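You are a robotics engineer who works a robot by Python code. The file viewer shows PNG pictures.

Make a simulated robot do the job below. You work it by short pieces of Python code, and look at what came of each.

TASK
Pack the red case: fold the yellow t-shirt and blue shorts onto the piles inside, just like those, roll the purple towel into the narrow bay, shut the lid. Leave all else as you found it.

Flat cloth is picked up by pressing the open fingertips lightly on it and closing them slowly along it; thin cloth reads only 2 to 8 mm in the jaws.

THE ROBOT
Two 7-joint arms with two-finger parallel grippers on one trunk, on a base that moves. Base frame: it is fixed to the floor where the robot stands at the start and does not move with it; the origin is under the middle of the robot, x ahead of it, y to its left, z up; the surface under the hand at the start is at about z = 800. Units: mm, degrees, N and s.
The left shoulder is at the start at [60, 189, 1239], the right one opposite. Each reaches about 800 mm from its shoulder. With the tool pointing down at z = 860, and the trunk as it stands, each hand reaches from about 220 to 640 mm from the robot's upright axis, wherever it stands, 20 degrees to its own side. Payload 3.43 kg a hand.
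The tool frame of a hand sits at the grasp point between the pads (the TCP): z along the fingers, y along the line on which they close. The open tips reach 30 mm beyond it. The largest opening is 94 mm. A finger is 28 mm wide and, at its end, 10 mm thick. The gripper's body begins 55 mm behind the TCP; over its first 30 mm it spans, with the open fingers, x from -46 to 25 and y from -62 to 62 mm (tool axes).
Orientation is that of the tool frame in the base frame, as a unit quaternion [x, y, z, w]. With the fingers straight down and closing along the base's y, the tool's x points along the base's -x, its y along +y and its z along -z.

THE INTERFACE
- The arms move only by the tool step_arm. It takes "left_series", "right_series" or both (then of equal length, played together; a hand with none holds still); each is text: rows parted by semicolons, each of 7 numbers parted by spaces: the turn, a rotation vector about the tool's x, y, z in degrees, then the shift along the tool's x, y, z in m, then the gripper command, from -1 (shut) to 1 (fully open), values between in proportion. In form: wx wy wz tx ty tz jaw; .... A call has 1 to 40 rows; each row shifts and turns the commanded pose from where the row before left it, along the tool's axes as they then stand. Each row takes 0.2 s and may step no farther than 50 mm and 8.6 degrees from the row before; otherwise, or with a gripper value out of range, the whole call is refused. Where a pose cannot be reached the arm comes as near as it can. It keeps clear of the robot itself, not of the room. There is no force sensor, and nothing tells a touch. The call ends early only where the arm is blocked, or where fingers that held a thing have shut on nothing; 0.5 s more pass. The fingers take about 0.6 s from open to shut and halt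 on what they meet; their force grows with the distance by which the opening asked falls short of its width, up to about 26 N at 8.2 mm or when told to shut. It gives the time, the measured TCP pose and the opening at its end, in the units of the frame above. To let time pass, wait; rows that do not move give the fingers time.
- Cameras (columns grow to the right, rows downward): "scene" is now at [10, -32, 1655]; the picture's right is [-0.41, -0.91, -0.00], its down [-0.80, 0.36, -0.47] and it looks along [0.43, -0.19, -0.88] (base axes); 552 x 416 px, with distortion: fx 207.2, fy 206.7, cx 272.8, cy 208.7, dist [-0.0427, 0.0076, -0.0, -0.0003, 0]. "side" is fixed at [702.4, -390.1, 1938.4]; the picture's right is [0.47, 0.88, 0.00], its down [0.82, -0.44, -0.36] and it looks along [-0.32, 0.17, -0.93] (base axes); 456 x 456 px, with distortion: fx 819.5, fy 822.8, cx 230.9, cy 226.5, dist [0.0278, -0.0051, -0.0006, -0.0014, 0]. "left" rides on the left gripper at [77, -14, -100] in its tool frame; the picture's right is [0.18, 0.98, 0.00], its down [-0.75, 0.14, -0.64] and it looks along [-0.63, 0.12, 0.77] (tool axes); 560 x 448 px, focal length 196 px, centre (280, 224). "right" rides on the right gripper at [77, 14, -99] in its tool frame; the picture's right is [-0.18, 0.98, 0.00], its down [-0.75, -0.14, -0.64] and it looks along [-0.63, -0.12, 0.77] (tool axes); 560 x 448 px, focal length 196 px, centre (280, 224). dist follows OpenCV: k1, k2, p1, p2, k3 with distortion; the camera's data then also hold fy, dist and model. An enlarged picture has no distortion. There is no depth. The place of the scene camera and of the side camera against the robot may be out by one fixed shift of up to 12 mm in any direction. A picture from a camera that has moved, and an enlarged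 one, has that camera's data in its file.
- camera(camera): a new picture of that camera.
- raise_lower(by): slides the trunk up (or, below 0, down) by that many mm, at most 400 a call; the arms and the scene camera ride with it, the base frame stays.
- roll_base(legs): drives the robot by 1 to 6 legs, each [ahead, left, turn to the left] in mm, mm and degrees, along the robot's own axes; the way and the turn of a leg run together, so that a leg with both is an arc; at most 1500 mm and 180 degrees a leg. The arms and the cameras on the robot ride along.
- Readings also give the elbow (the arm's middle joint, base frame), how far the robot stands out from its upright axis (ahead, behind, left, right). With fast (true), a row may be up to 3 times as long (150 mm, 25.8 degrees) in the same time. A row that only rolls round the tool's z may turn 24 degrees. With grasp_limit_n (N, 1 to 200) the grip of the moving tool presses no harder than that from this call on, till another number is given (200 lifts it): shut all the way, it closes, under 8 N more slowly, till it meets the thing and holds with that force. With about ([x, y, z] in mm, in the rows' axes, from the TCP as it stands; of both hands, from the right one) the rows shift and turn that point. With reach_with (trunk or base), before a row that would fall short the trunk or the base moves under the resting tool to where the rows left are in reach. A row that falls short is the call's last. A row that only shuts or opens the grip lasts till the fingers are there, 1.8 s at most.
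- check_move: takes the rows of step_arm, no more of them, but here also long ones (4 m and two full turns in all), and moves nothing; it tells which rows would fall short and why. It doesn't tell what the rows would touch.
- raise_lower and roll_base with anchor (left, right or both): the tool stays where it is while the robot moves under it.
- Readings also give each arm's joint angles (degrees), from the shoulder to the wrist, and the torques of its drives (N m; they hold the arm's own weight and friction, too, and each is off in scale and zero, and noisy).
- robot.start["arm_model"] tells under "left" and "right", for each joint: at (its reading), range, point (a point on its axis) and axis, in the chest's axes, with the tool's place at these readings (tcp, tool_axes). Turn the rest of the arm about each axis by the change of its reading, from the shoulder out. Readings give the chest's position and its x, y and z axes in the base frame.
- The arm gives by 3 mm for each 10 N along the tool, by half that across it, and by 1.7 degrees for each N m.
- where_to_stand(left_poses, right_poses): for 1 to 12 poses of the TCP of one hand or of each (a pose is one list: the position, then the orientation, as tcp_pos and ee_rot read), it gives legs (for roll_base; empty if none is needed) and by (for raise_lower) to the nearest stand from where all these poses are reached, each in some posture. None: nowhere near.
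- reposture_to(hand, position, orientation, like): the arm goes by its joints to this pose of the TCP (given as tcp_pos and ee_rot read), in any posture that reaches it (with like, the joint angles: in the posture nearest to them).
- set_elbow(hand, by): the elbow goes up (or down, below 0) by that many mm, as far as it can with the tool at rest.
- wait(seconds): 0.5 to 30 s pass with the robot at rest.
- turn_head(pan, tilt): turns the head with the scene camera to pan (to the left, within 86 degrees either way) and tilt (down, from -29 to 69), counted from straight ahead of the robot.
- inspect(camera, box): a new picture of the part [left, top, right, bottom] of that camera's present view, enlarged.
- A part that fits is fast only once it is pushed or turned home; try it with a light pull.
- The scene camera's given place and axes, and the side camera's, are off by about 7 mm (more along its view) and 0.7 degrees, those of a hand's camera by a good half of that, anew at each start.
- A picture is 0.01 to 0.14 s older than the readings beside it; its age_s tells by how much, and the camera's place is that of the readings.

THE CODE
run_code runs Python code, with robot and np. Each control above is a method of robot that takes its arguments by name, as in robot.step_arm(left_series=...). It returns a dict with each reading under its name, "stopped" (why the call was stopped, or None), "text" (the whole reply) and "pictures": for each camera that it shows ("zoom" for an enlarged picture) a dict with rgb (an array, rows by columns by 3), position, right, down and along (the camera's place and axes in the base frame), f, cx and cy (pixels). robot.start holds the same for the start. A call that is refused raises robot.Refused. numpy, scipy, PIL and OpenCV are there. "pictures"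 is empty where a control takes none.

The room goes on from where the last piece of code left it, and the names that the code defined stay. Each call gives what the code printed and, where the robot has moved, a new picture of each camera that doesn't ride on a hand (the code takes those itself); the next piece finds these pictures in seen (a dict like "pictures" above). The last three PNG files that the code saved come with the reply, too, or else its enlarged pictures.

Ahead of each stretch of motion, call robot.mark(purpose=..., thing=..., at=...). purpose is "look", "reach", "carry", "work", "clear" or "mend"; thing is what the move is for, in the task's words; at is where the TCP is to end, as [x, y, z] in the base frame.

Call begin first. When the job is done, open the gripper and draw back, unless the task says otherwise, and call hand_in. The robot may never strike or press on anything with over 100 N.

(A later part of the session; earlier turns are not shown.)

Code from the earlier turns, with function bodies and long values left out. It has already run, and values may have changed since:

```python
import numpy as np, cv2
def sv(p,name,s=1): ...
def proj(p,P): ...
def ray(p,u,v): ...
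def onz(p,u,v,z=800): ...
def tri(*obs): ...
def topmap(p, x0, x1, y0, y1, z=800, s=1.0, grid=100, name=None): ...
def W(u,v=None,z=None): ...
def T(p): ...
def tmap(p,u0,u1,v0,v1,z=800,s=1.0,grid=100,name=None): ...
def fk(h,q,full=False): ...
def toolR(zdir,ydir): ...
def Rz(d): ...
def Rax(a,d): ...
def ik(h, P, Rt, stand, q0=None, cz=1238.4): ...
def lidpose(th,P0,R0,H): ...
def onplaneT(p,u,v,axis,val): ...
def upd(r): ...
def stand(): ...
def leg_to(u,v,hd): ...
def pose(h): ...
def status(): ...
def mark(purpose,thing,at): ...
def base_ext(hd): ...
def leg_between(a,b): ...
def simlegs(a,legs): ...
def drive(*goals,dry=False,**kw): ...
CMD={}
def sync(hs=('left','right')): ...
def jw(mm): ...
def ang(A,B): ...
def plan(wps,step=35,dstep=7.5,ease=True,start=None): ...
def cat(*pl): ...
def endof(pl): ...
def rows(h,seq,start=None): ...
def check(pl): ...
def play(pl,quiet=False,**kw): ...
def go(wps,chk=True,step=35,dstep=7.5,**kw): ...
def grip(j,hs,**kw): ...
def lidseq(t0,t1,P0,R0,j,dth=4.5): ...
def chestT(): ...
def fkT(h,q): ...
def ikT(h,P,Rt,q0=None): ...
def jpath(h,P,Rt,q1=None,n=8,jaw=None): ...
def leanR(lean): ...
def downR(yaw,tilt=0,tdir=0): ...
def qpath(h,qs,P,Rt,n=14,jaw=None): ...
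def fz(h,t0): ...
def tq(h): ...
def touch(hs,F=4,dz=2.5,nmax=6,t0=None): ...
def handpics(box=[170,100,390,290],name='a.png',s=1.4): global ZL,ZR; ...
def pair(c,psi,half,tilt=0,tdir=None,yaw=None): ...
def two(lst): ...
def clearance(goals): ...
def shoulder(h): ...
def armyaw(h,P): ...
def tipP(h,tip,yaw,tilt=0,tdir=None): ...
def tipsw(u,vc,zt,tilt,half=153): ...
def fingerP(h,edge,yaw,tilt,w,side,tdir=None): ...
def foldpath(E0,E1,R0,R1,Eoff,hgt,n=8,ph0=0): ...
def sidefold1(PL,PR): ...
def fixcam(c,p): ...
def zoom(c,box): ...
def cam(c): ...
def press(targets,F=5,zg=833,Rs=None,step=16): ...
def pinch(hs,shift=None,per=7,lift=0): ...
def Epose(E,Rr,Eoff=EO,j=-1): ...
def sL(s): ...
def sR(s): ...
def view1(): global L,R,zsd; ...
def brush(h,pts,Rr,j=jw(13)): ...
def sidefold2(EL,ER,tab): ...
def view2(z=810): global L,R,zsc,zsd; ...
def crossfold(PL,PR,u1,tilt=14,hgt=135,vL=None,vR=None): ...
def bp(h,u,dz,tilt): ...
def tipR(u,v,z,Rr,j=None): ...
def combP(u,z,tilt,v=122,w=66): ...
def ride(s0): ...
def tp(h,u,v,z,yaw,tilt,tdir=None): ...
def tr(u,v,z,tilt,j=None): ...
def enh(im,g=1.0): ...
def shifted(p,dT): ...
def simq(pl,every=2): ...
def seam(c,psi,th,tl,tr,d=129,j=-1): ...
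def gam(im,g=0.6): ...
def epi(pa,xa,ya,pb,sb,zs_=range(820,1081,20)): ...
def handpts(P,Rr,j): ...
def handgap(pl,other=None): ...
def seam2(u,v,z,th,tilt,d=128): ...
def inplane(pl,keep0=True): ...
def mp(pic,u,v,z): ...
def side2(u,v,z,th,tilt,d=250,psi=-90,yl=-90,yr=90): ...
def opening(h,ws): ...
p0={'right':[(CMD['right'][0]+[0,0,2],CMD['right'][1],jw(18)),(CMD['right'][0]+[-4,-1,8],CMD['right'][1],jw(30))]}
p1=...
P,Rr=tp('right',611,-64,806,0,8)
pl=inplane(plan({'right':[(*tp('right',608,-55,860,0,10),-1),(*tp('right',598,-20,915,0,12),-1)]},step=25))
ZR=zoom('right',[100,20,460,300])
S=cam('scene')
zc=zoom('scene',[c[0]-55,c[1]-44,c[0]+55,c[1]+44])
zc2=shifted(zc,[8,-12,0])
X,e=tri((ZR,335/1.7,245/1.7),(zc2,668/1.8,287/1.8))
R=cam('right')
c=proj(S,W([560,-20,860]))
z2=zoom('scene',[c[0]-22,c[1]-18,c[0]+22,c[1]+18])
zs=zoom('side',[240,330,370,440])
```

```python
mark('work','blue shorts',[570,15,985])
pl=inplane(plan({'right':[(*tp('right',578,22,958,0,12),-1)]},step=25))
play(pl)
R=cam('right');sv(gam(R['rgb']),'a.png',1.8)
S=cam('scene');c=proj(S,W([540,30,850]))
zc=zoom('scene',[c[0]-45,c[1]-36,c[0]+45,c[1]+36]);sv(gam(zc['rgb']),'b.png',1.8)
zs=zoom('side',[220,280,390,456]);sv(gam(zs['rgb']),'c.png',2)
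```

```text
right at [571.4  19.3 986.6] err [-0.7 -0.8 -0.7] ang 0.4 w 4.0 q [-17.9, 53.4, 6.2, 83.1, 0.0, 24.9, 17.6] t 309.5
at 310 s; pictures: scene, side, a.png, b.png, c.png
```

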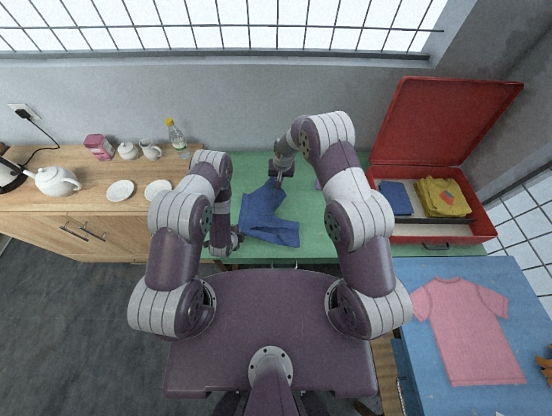

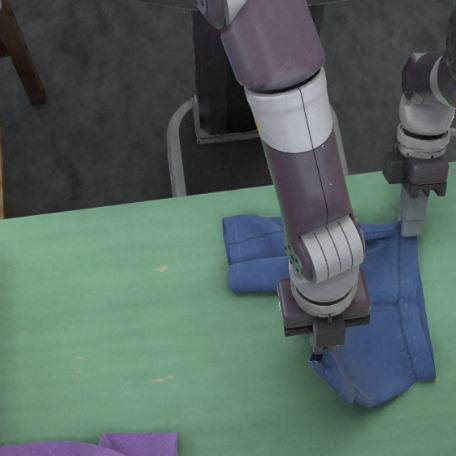

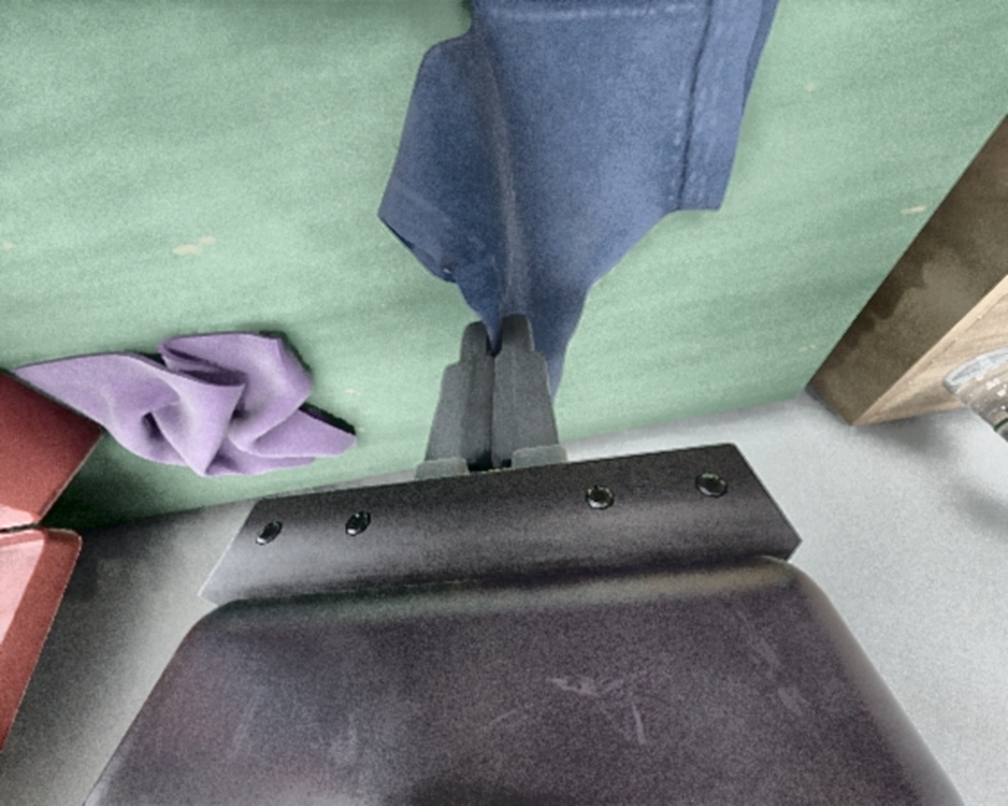

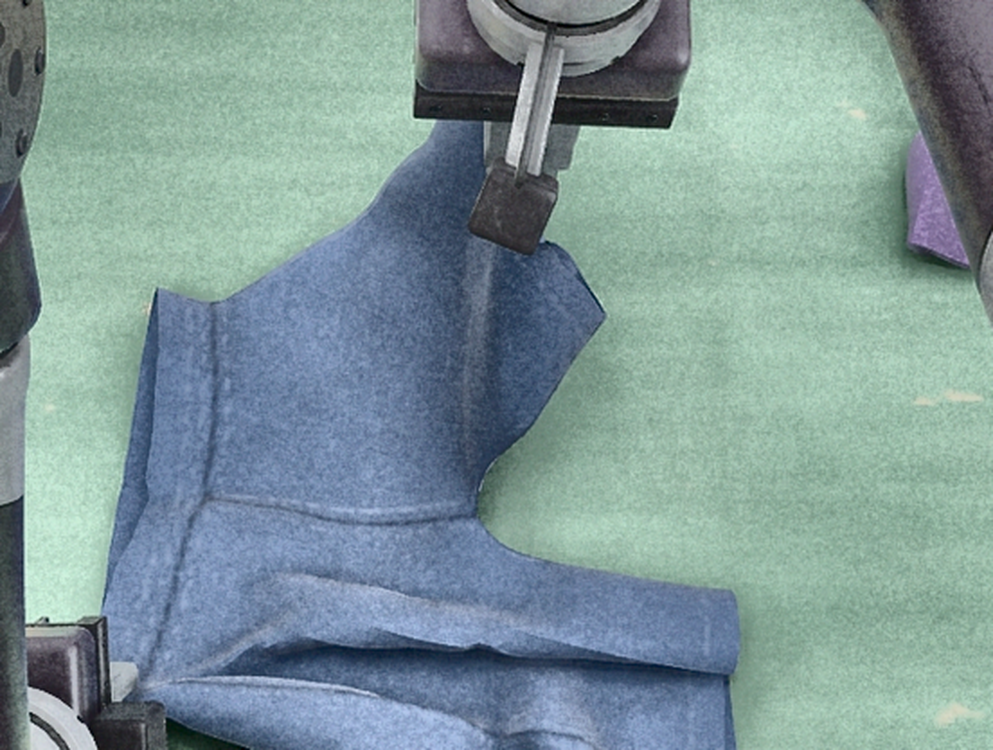

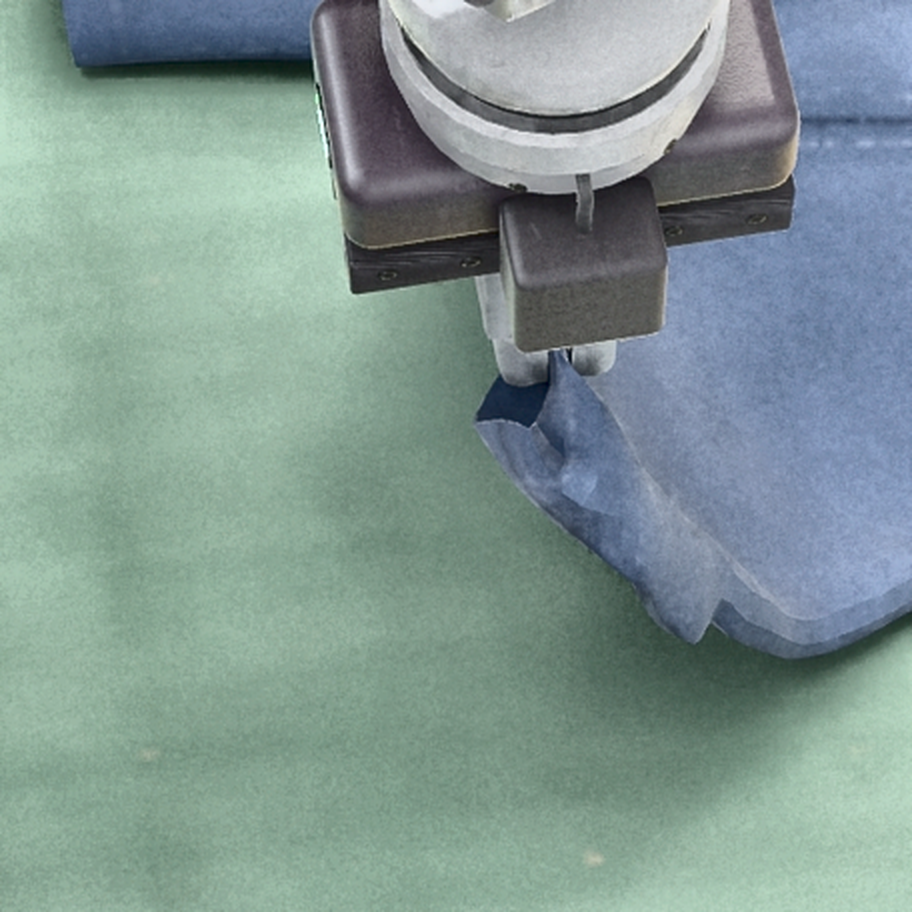

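```python
zc2=shifted(zc,[8,-12,0])
ZR=zoom('right',[195,95,305,195]);sv(gam(ZR['rgb'],0.5),'a.png',1.8)
for n,a,b in [('corner',(379,215),(605,316)),('kink',(424,55),(527,433)),('crinkle',(448,278),(548,243))]:
    X,e=tri((R,a[0]/1.8,a[1]/1.8),(zc2,b[0]/1.8,b[1]/1.8));print(n,T(X),e)
c=proj(S,W([550,0,910]));z2=zoom('scene',[c[0]-18,c[1]-15,c[0]+18,c[1]+15]);sv(gam(z2['rgb'],0.5),'b.png',1.6)
z3=zoom('side',[295,335,365,405]);sv(gam(z3['rgb'],0.5),'c.png',2)
```

```text
corner [532.5 -18.5 920.7] [4.2, 4.2]
kink [492.1  13.2 899.7] [2.8, 2.8]
crinkle [550.3   4.9 946.6] [4.0, 4.0]
at 310 s; pictures: a.png, b.png, c.png
```

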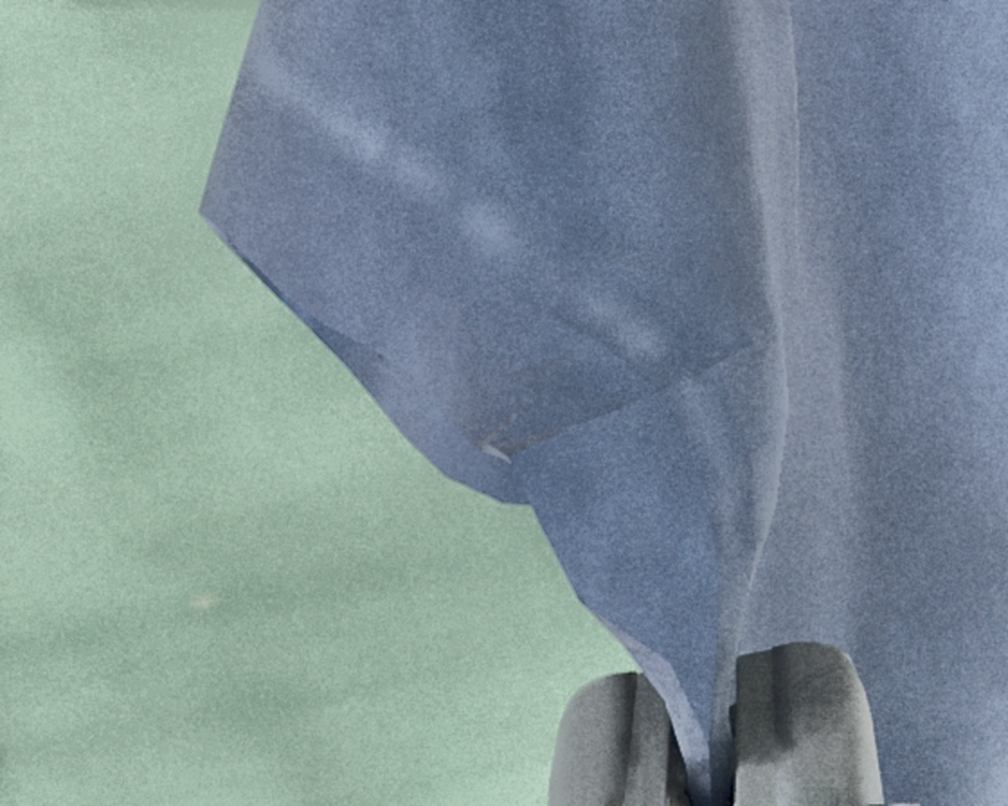

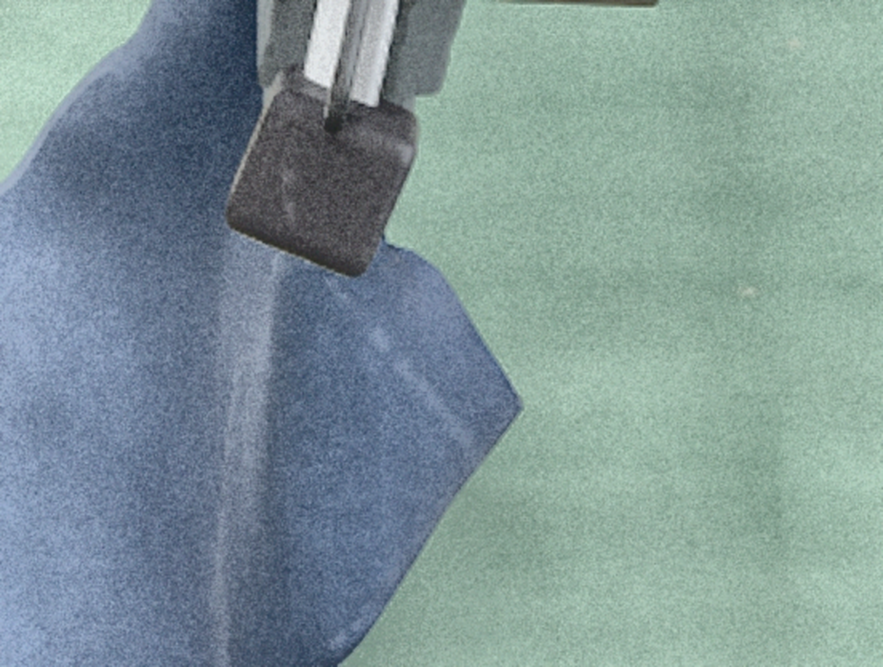

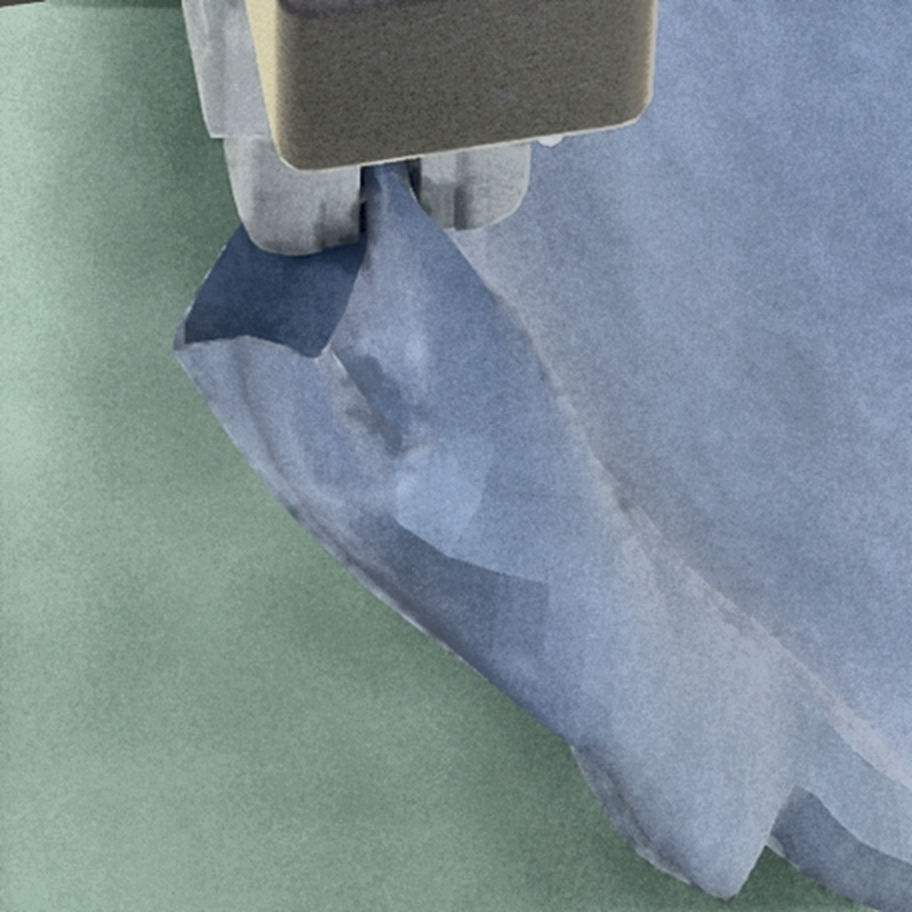

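```python
pl=inplane(plan({'right':[(*tp('right',575,-30,915,0,12),-1),(*tp('right',590,-68,860,0,10),-1),(*tp('right',608,-76,820,0,10),-1)]},step=25))
mark('work','blue shorts',pl['right'][-1][0])
play(pl)
R=cam('right');sv(gam(R['rgb']),'a.png',1.8)
S=cam('scene');c=proj(S,W([520,50,810]))
zc=zoom('scene',[c[0]-55,c[1]-44,c[0]+55,c[1]+44]);sv(gam(zc['rgb']),'b.png',1.8)
sv(gam(tmap(R,460,720,-140,120,808,3.5,50)),'c.png')
```

```text
right at [602.6 -77.9 848.6] err [-0.2 -1.3 -0.9] ang 0.4 w 4.0 q [-6.6, 76.1, 6.7, 64.7, 0.8, 22.4, 5.8] t 312.6
at 313 s; pictures: scene, side, a.png, b.png, c.png
```

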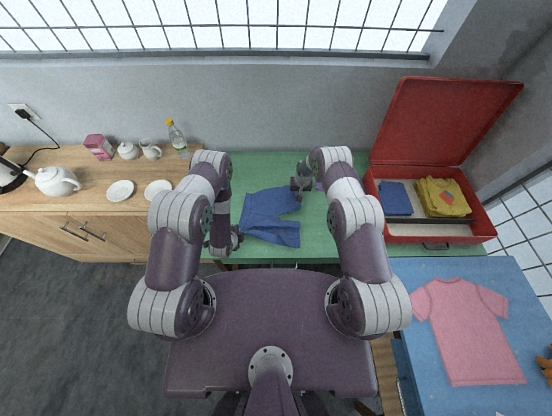

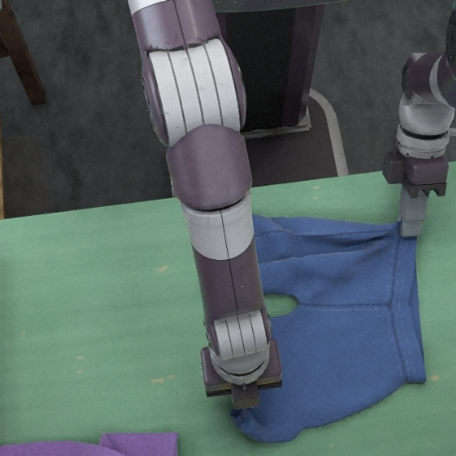

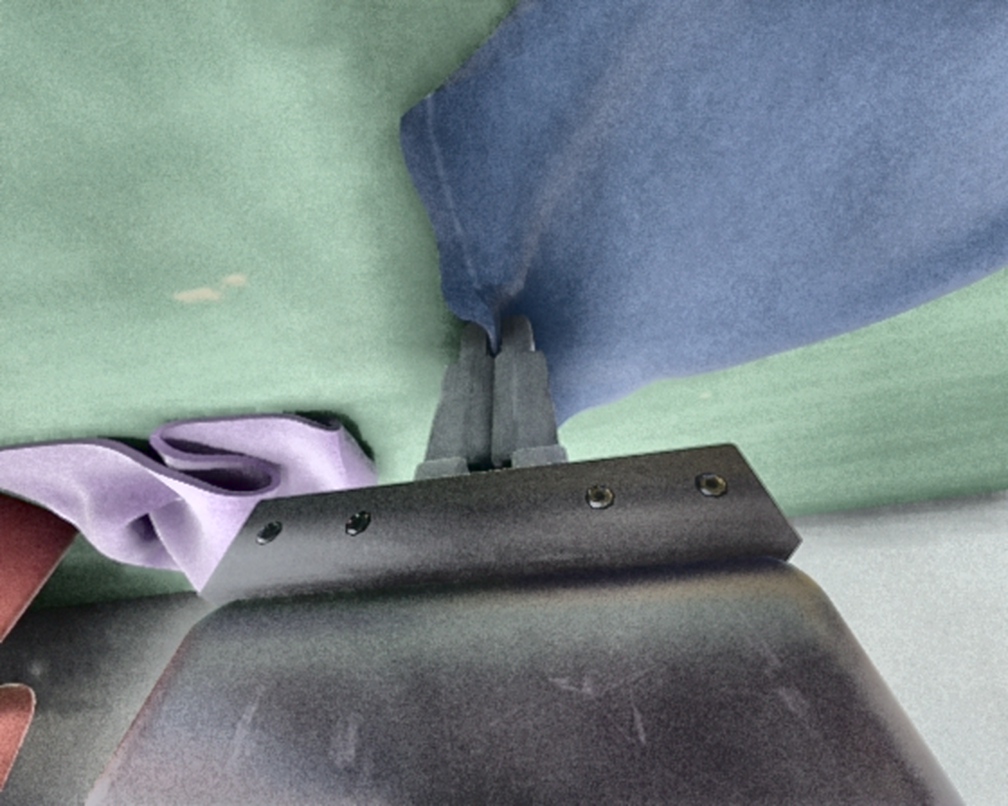

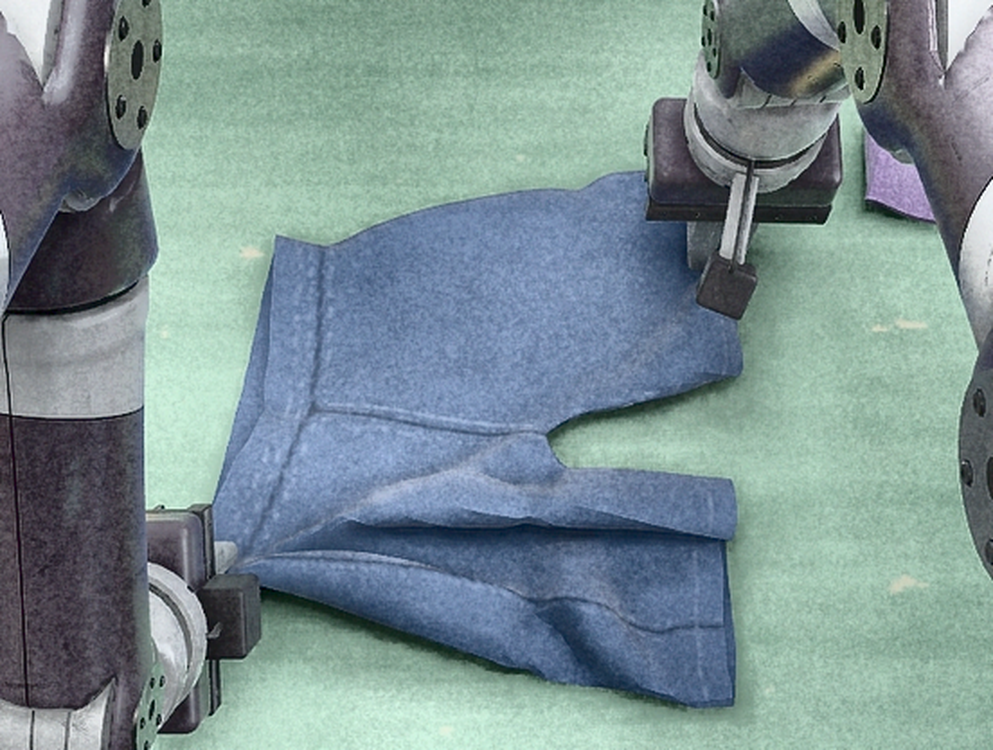

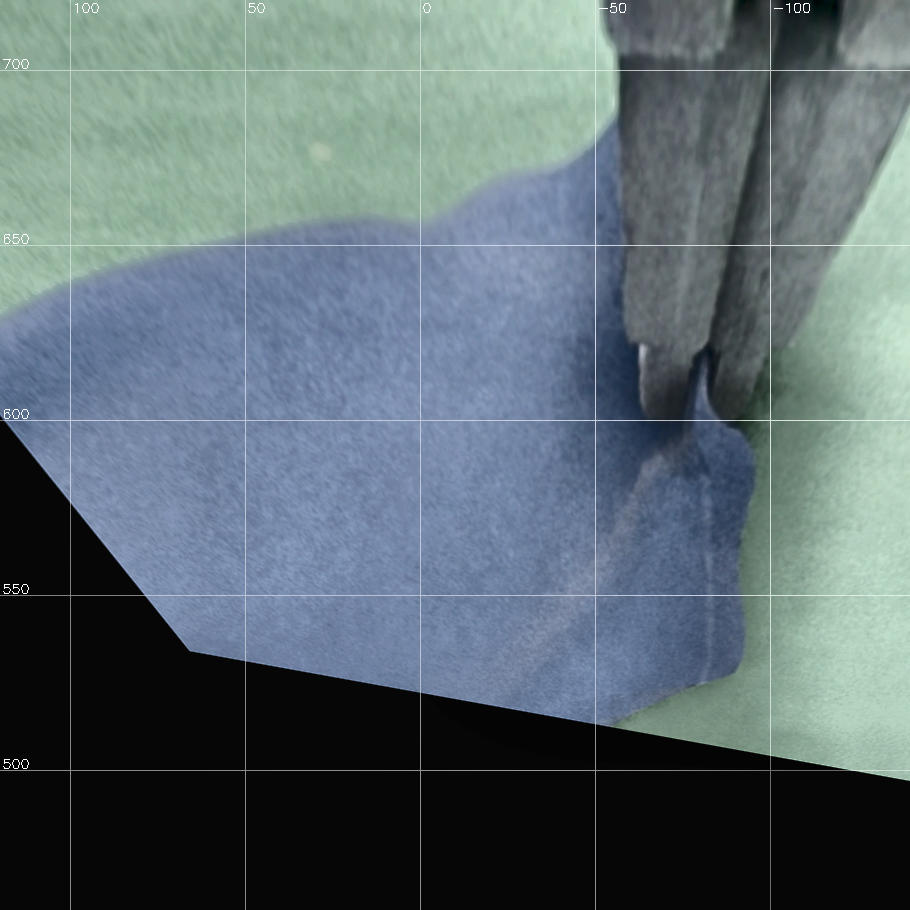

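```python
p0={'right':[(CMD['right'][0]+[0,0,1],CMD['right'][1],jw(18)),(CMD['right'][0]+[0,-2,8],CMD['right'][1],jw(30))]}
p1=inplane(plan({'right':[(*tp('right',595,-82,868,8,8),jw(36)),(*tp('right',470,-85,890,55,2),jw(36)),(*tp('right',372,-66,858,90,0),jw(36))]},step=35,dstep=8,start=endof(p0)))
pl=cat(p0,p1)
mark('reach','blue shorts',pl['right'][-1][0])
if check(pl):
    play(pl)
    ZR=zoom('right',[130,40,430,290]);sv(gam(ZR['rgb']),'a.png',1.8)
    S=cam('scene');c=proj(S,W([520,50,810]))
    zc=zoom('scene',[c[0]-55,c[1]-44,c[0]+55,c[1]+44]);sv(gam(zc['rgb']),'b.png',1.8)
    zs=zoom('side',[180,180,456,456]);zs2=shifted(zs,[-5,3,0]);sv(gam(tmap(zs2,320,700,-160,220,808,2.6,50)),'c.png')
```

```text
15 rows: every row is in reach
right at [372.2 -67.7 887. ] err [ 0.2 -1.7 -1. ] ang 0.2 w 36.0 q [-13.8, 44.5, 28.3, 108.3, -4.8, -1.2, -71.7] t 316.2
at 316 s; pictures: scene, side, a.png, b.png, c.png
```

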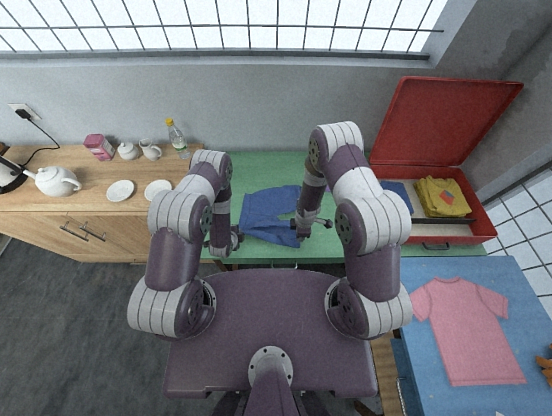

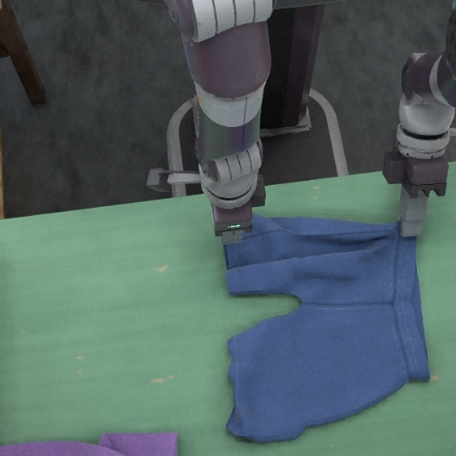

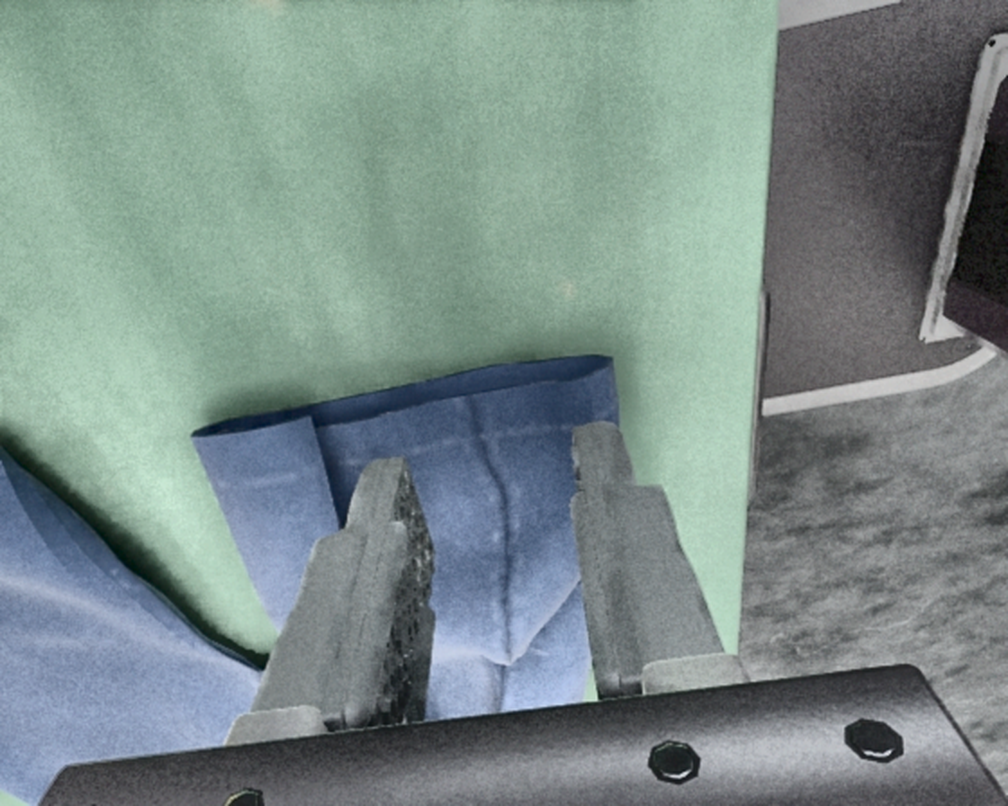

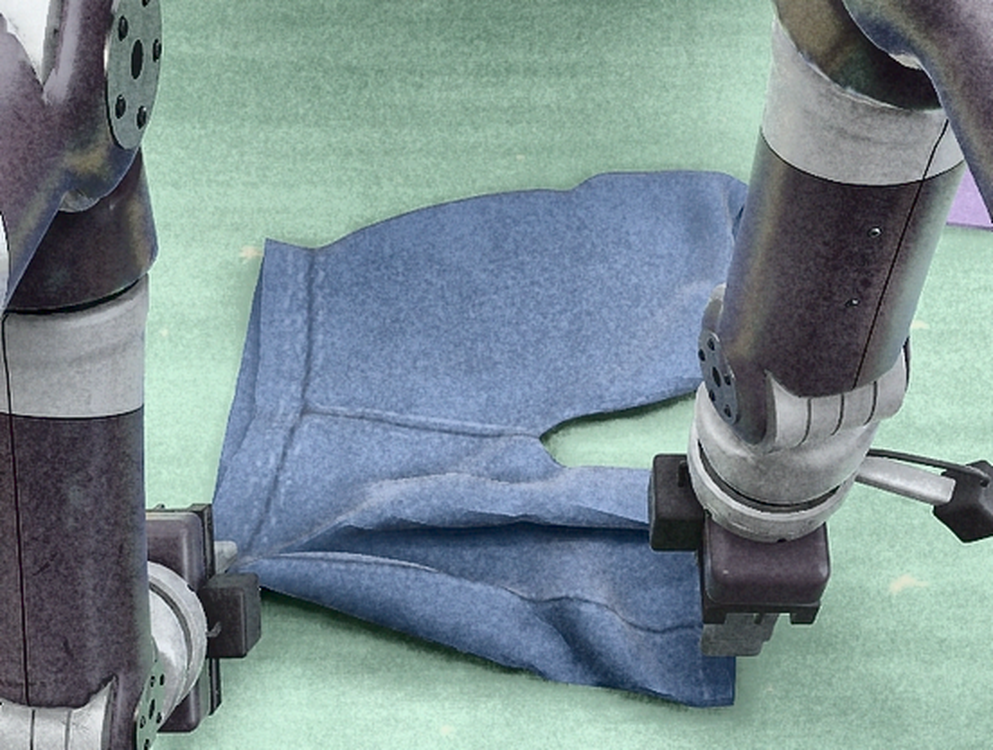

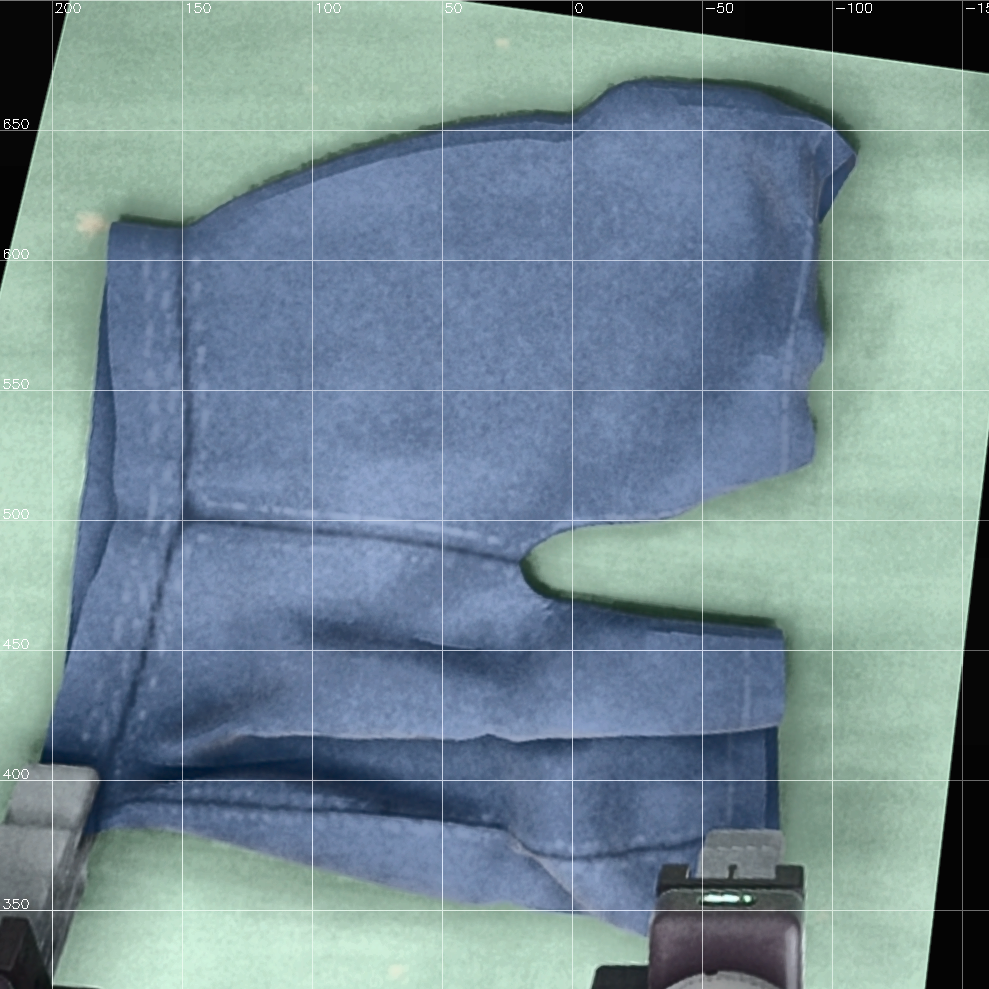

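```python
zc2=shifted(zc,[8,-12,0])
for n,obs in [('pleat hem',[(ZR,313/1.8,416/1.8),mp(zs2,421,-80,808)]),('inner hem',[(ZR,193/1.8,436/1.8),mp(zs2,458,-80,808)]),('seam notch',[(ZR,510/1.8,662/1.8),mp(zs2,380,23,808)]),('outer fold',[(ZR,612/1.8,362/1.8),(zc2,732/1.8,704/1.8)])]:
    X,e=tri(*obs);print(n,T(X),e)
for z in (804,810,816): print(z,T(onz(ZR,467/1.8,397/1.8,z)),T(onz(ZR,480/1.8,437/1.8,z)),T(onz(ZR,467/1.8,372/1.8,z)))
```

```text
pleat hem [424.  -79.9 817.8] [0.5, 0.5]
inner hem [460.6 -80.  817.3] [0.4, 0.4]
seam notch [385.6  21.2 824.9] [0.6, 0.6]
outer fold [339.4 -77.9 813.9] [0.3, 0.3]
804 [381.6 -71.5 804. ] [380.4 -58.1 804. ] [380.  -78.9 804. ]
810 [380.8 -73.9 810. ] [379.7 -61.  810. ] [379.3 -81.1 810. ]
816 [380.  -76.4 816. ] [378.9 -63.8 816. ] [378.5 -83.3 816. ]
at 316 s; pictures: none, as the robot has not moved
```

```python
sv(gam(tmap(zs2,320,480,-100,60,808,6,20)),'a.png')
seamc=np.array([(-50,377),(-37,375),(-25,372.5),(-12,371),(0,370),(12,372),(23,380)])
def sidemap(X):  # where the side map (z=808) shows point X
    return T(onz(zs2,*proj(zs2,X),808))
for x,y in [(485,445),(495,470),(503,490),(507,540),(507,600)]:
    best=None
    for z in np.arange(800,840,0.5):
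        X=onz(ZR,x/1.8,y/1.8,z);m=sidemap(X);e=abs(m[0]-np.interp(m[1],seamc[:,0],seamc[:,1]))
        if best is None or e<best[0]: best=(e,T(X))
    print(np.round(best[1],1))
```

```text
[378.5 -59.1 812. ]
[377.4 -48.9 809.5]
[376.2 -41.3 809.5]
[377.2 -28.7 819.5]
[379.8 -14.1 832. ]
at 316 s; pictures: a.png
```

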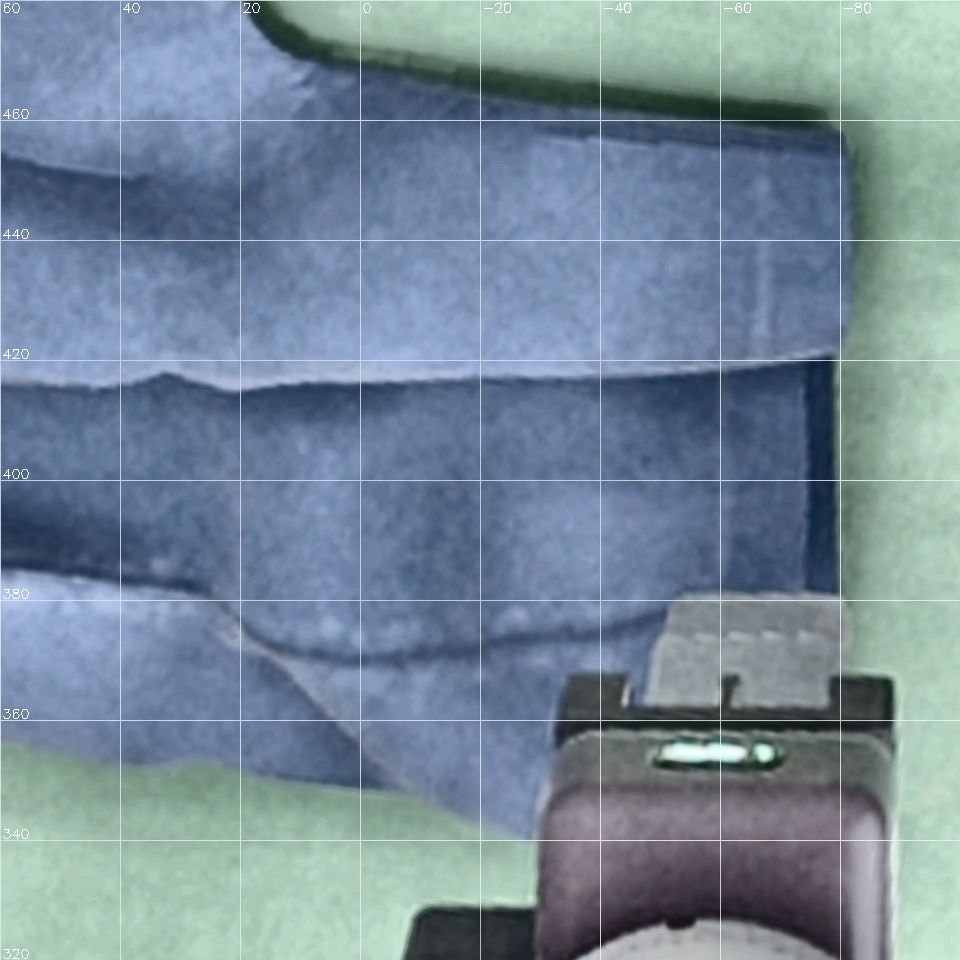

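```python
mark('reach','blue shorts',[380,-22,838])
pl=inplane(plan({'right':[([379,-30,872],downR(88),jw(48)),([380,-22,838],downR(88),jw(48))]},step=22))
play(pl)
ZR=zoom('right',[150,60,410,290]);a=gam(ZR['rgb'])
pinch(['right'],per=12)
ZR=zoom('right',[150,60,410,290]);sv(np.hstack([a,gam(ZR['rgb'])]),'a.png',1.4)
zs=zoom('side',[180,180,456,456]);zs2=shifted(zs,[-5,3,0]);sv(gam(tmap(zs2,320,700,-160,220,808,2.6,50)),'c.png')
```

```text
right at [379.8 -22.4 837.5] err [-0.2 -0.4 -0.5] ang 0.3 w 48.2 q [-21.2, 57.3, 23.2, 101.1, -5.9, -1.7, -61.0] t 317.7
right at [379.9 -22.6 838.2] err [-0.1 -0.6  0.2] ang 0.2 w 4.6 q [-21.1, 57.1, 23.4, 101.1, -5.5, -1.9, -61.4] t 324.4
at 324 s; pictures: scene, side, a.png, c.png
```

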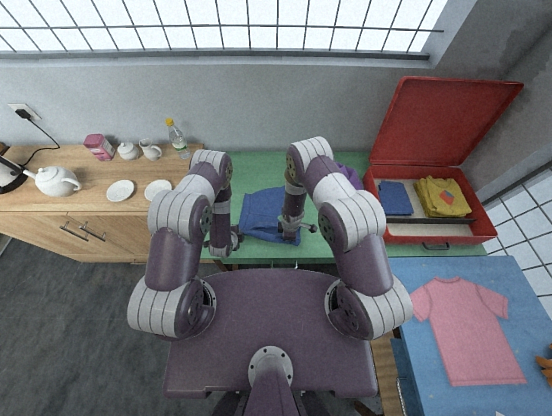

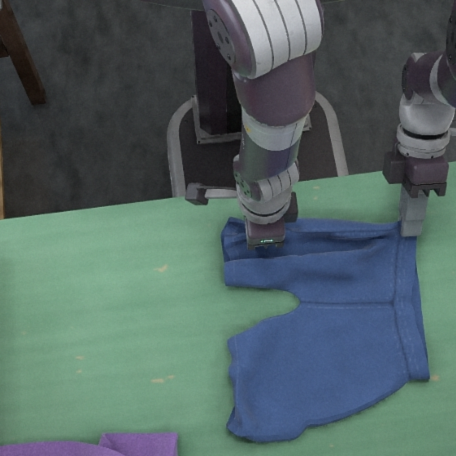

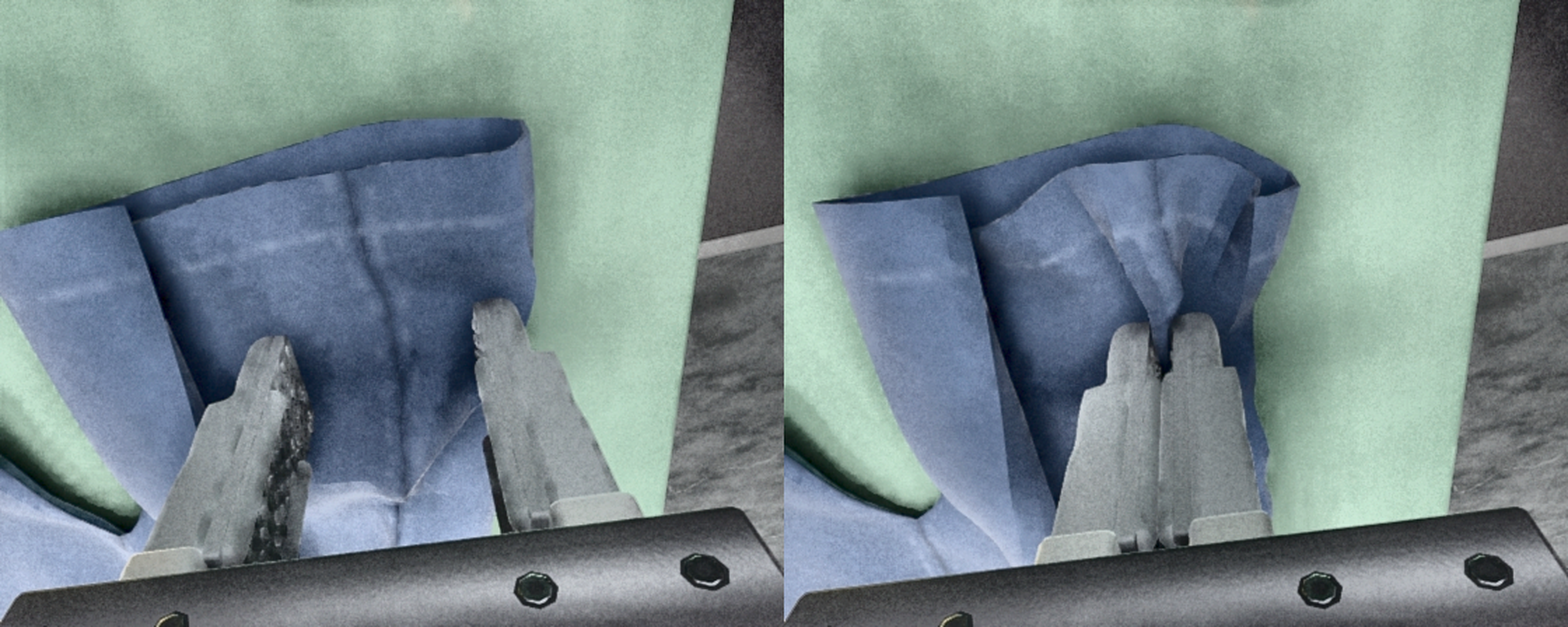

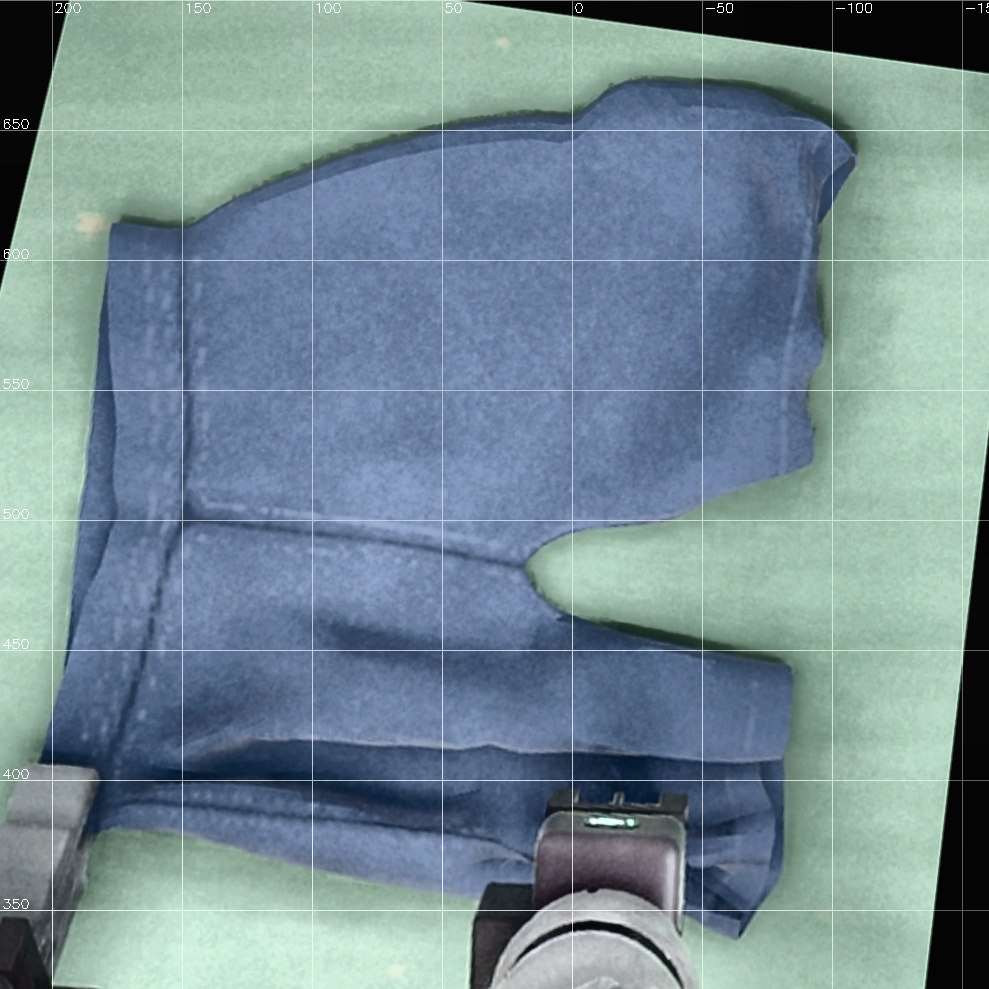

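```python
Lp=[(420,187,858,30),(455,181,886,22),(503,176,896,12),(545,172,884,4),(578,169,848,0)]
Rp=[(362,-18,878,0),(405,-24,932,0),(480,-32,952,0),(556,-40,930,4),(618,-46,866,8)]
pl=inplane(plan({'left':[(*tp('left',u,v,z,-93,t),-1) for u,v,z,t in Lp],'right':[(*tp('right',u,v,z,88,t),-1) for u,v,z,t in Rp]},step=26))
mark('work','blue shorts',pl['right'][-1][0])
if check(pl):
    play(pl)
    S=cam('scene');c=proj(S,W([560,50,810]))
    zc=zoom('scene',[c[0]-50,c[1]-40,c[0]+50,c[1]+40]);sv(gam(zc['rgb']),'b.png',1.8)
    zs=zoom('side',[180,180,456,456]);zs2=shifted(zs,[-5,3,0]);sv(gam(tmap(zs2,400,700,-160,220,812,2.6,50)),'c.png')
    L=cam('left');R=cam('right');sv(np.hstack([gam(L['rgb']),gam(R['rgb'])]),'a.png',1.5)
```

```text
17 rows: every row is in reach
left at [578.9 167.3 879. ] err [ 0.9 -1.7  1. ] ang 0.3 w 3.6 q [-8.1, 76.7, -5.0, 72.3, -0.2, 35.7, -84.8] t 328.3
right at [613.3 -47.1 895. ] err [-0.6 -0.4 -0.7] ang 0.3 w 4.3 q [-9.8, 69.9, 8.2, 61.8, 0.5, 31.9, -78.8] t 328.3
at 328 s; pictures: scene, side, b.png, c.png, a.png
```

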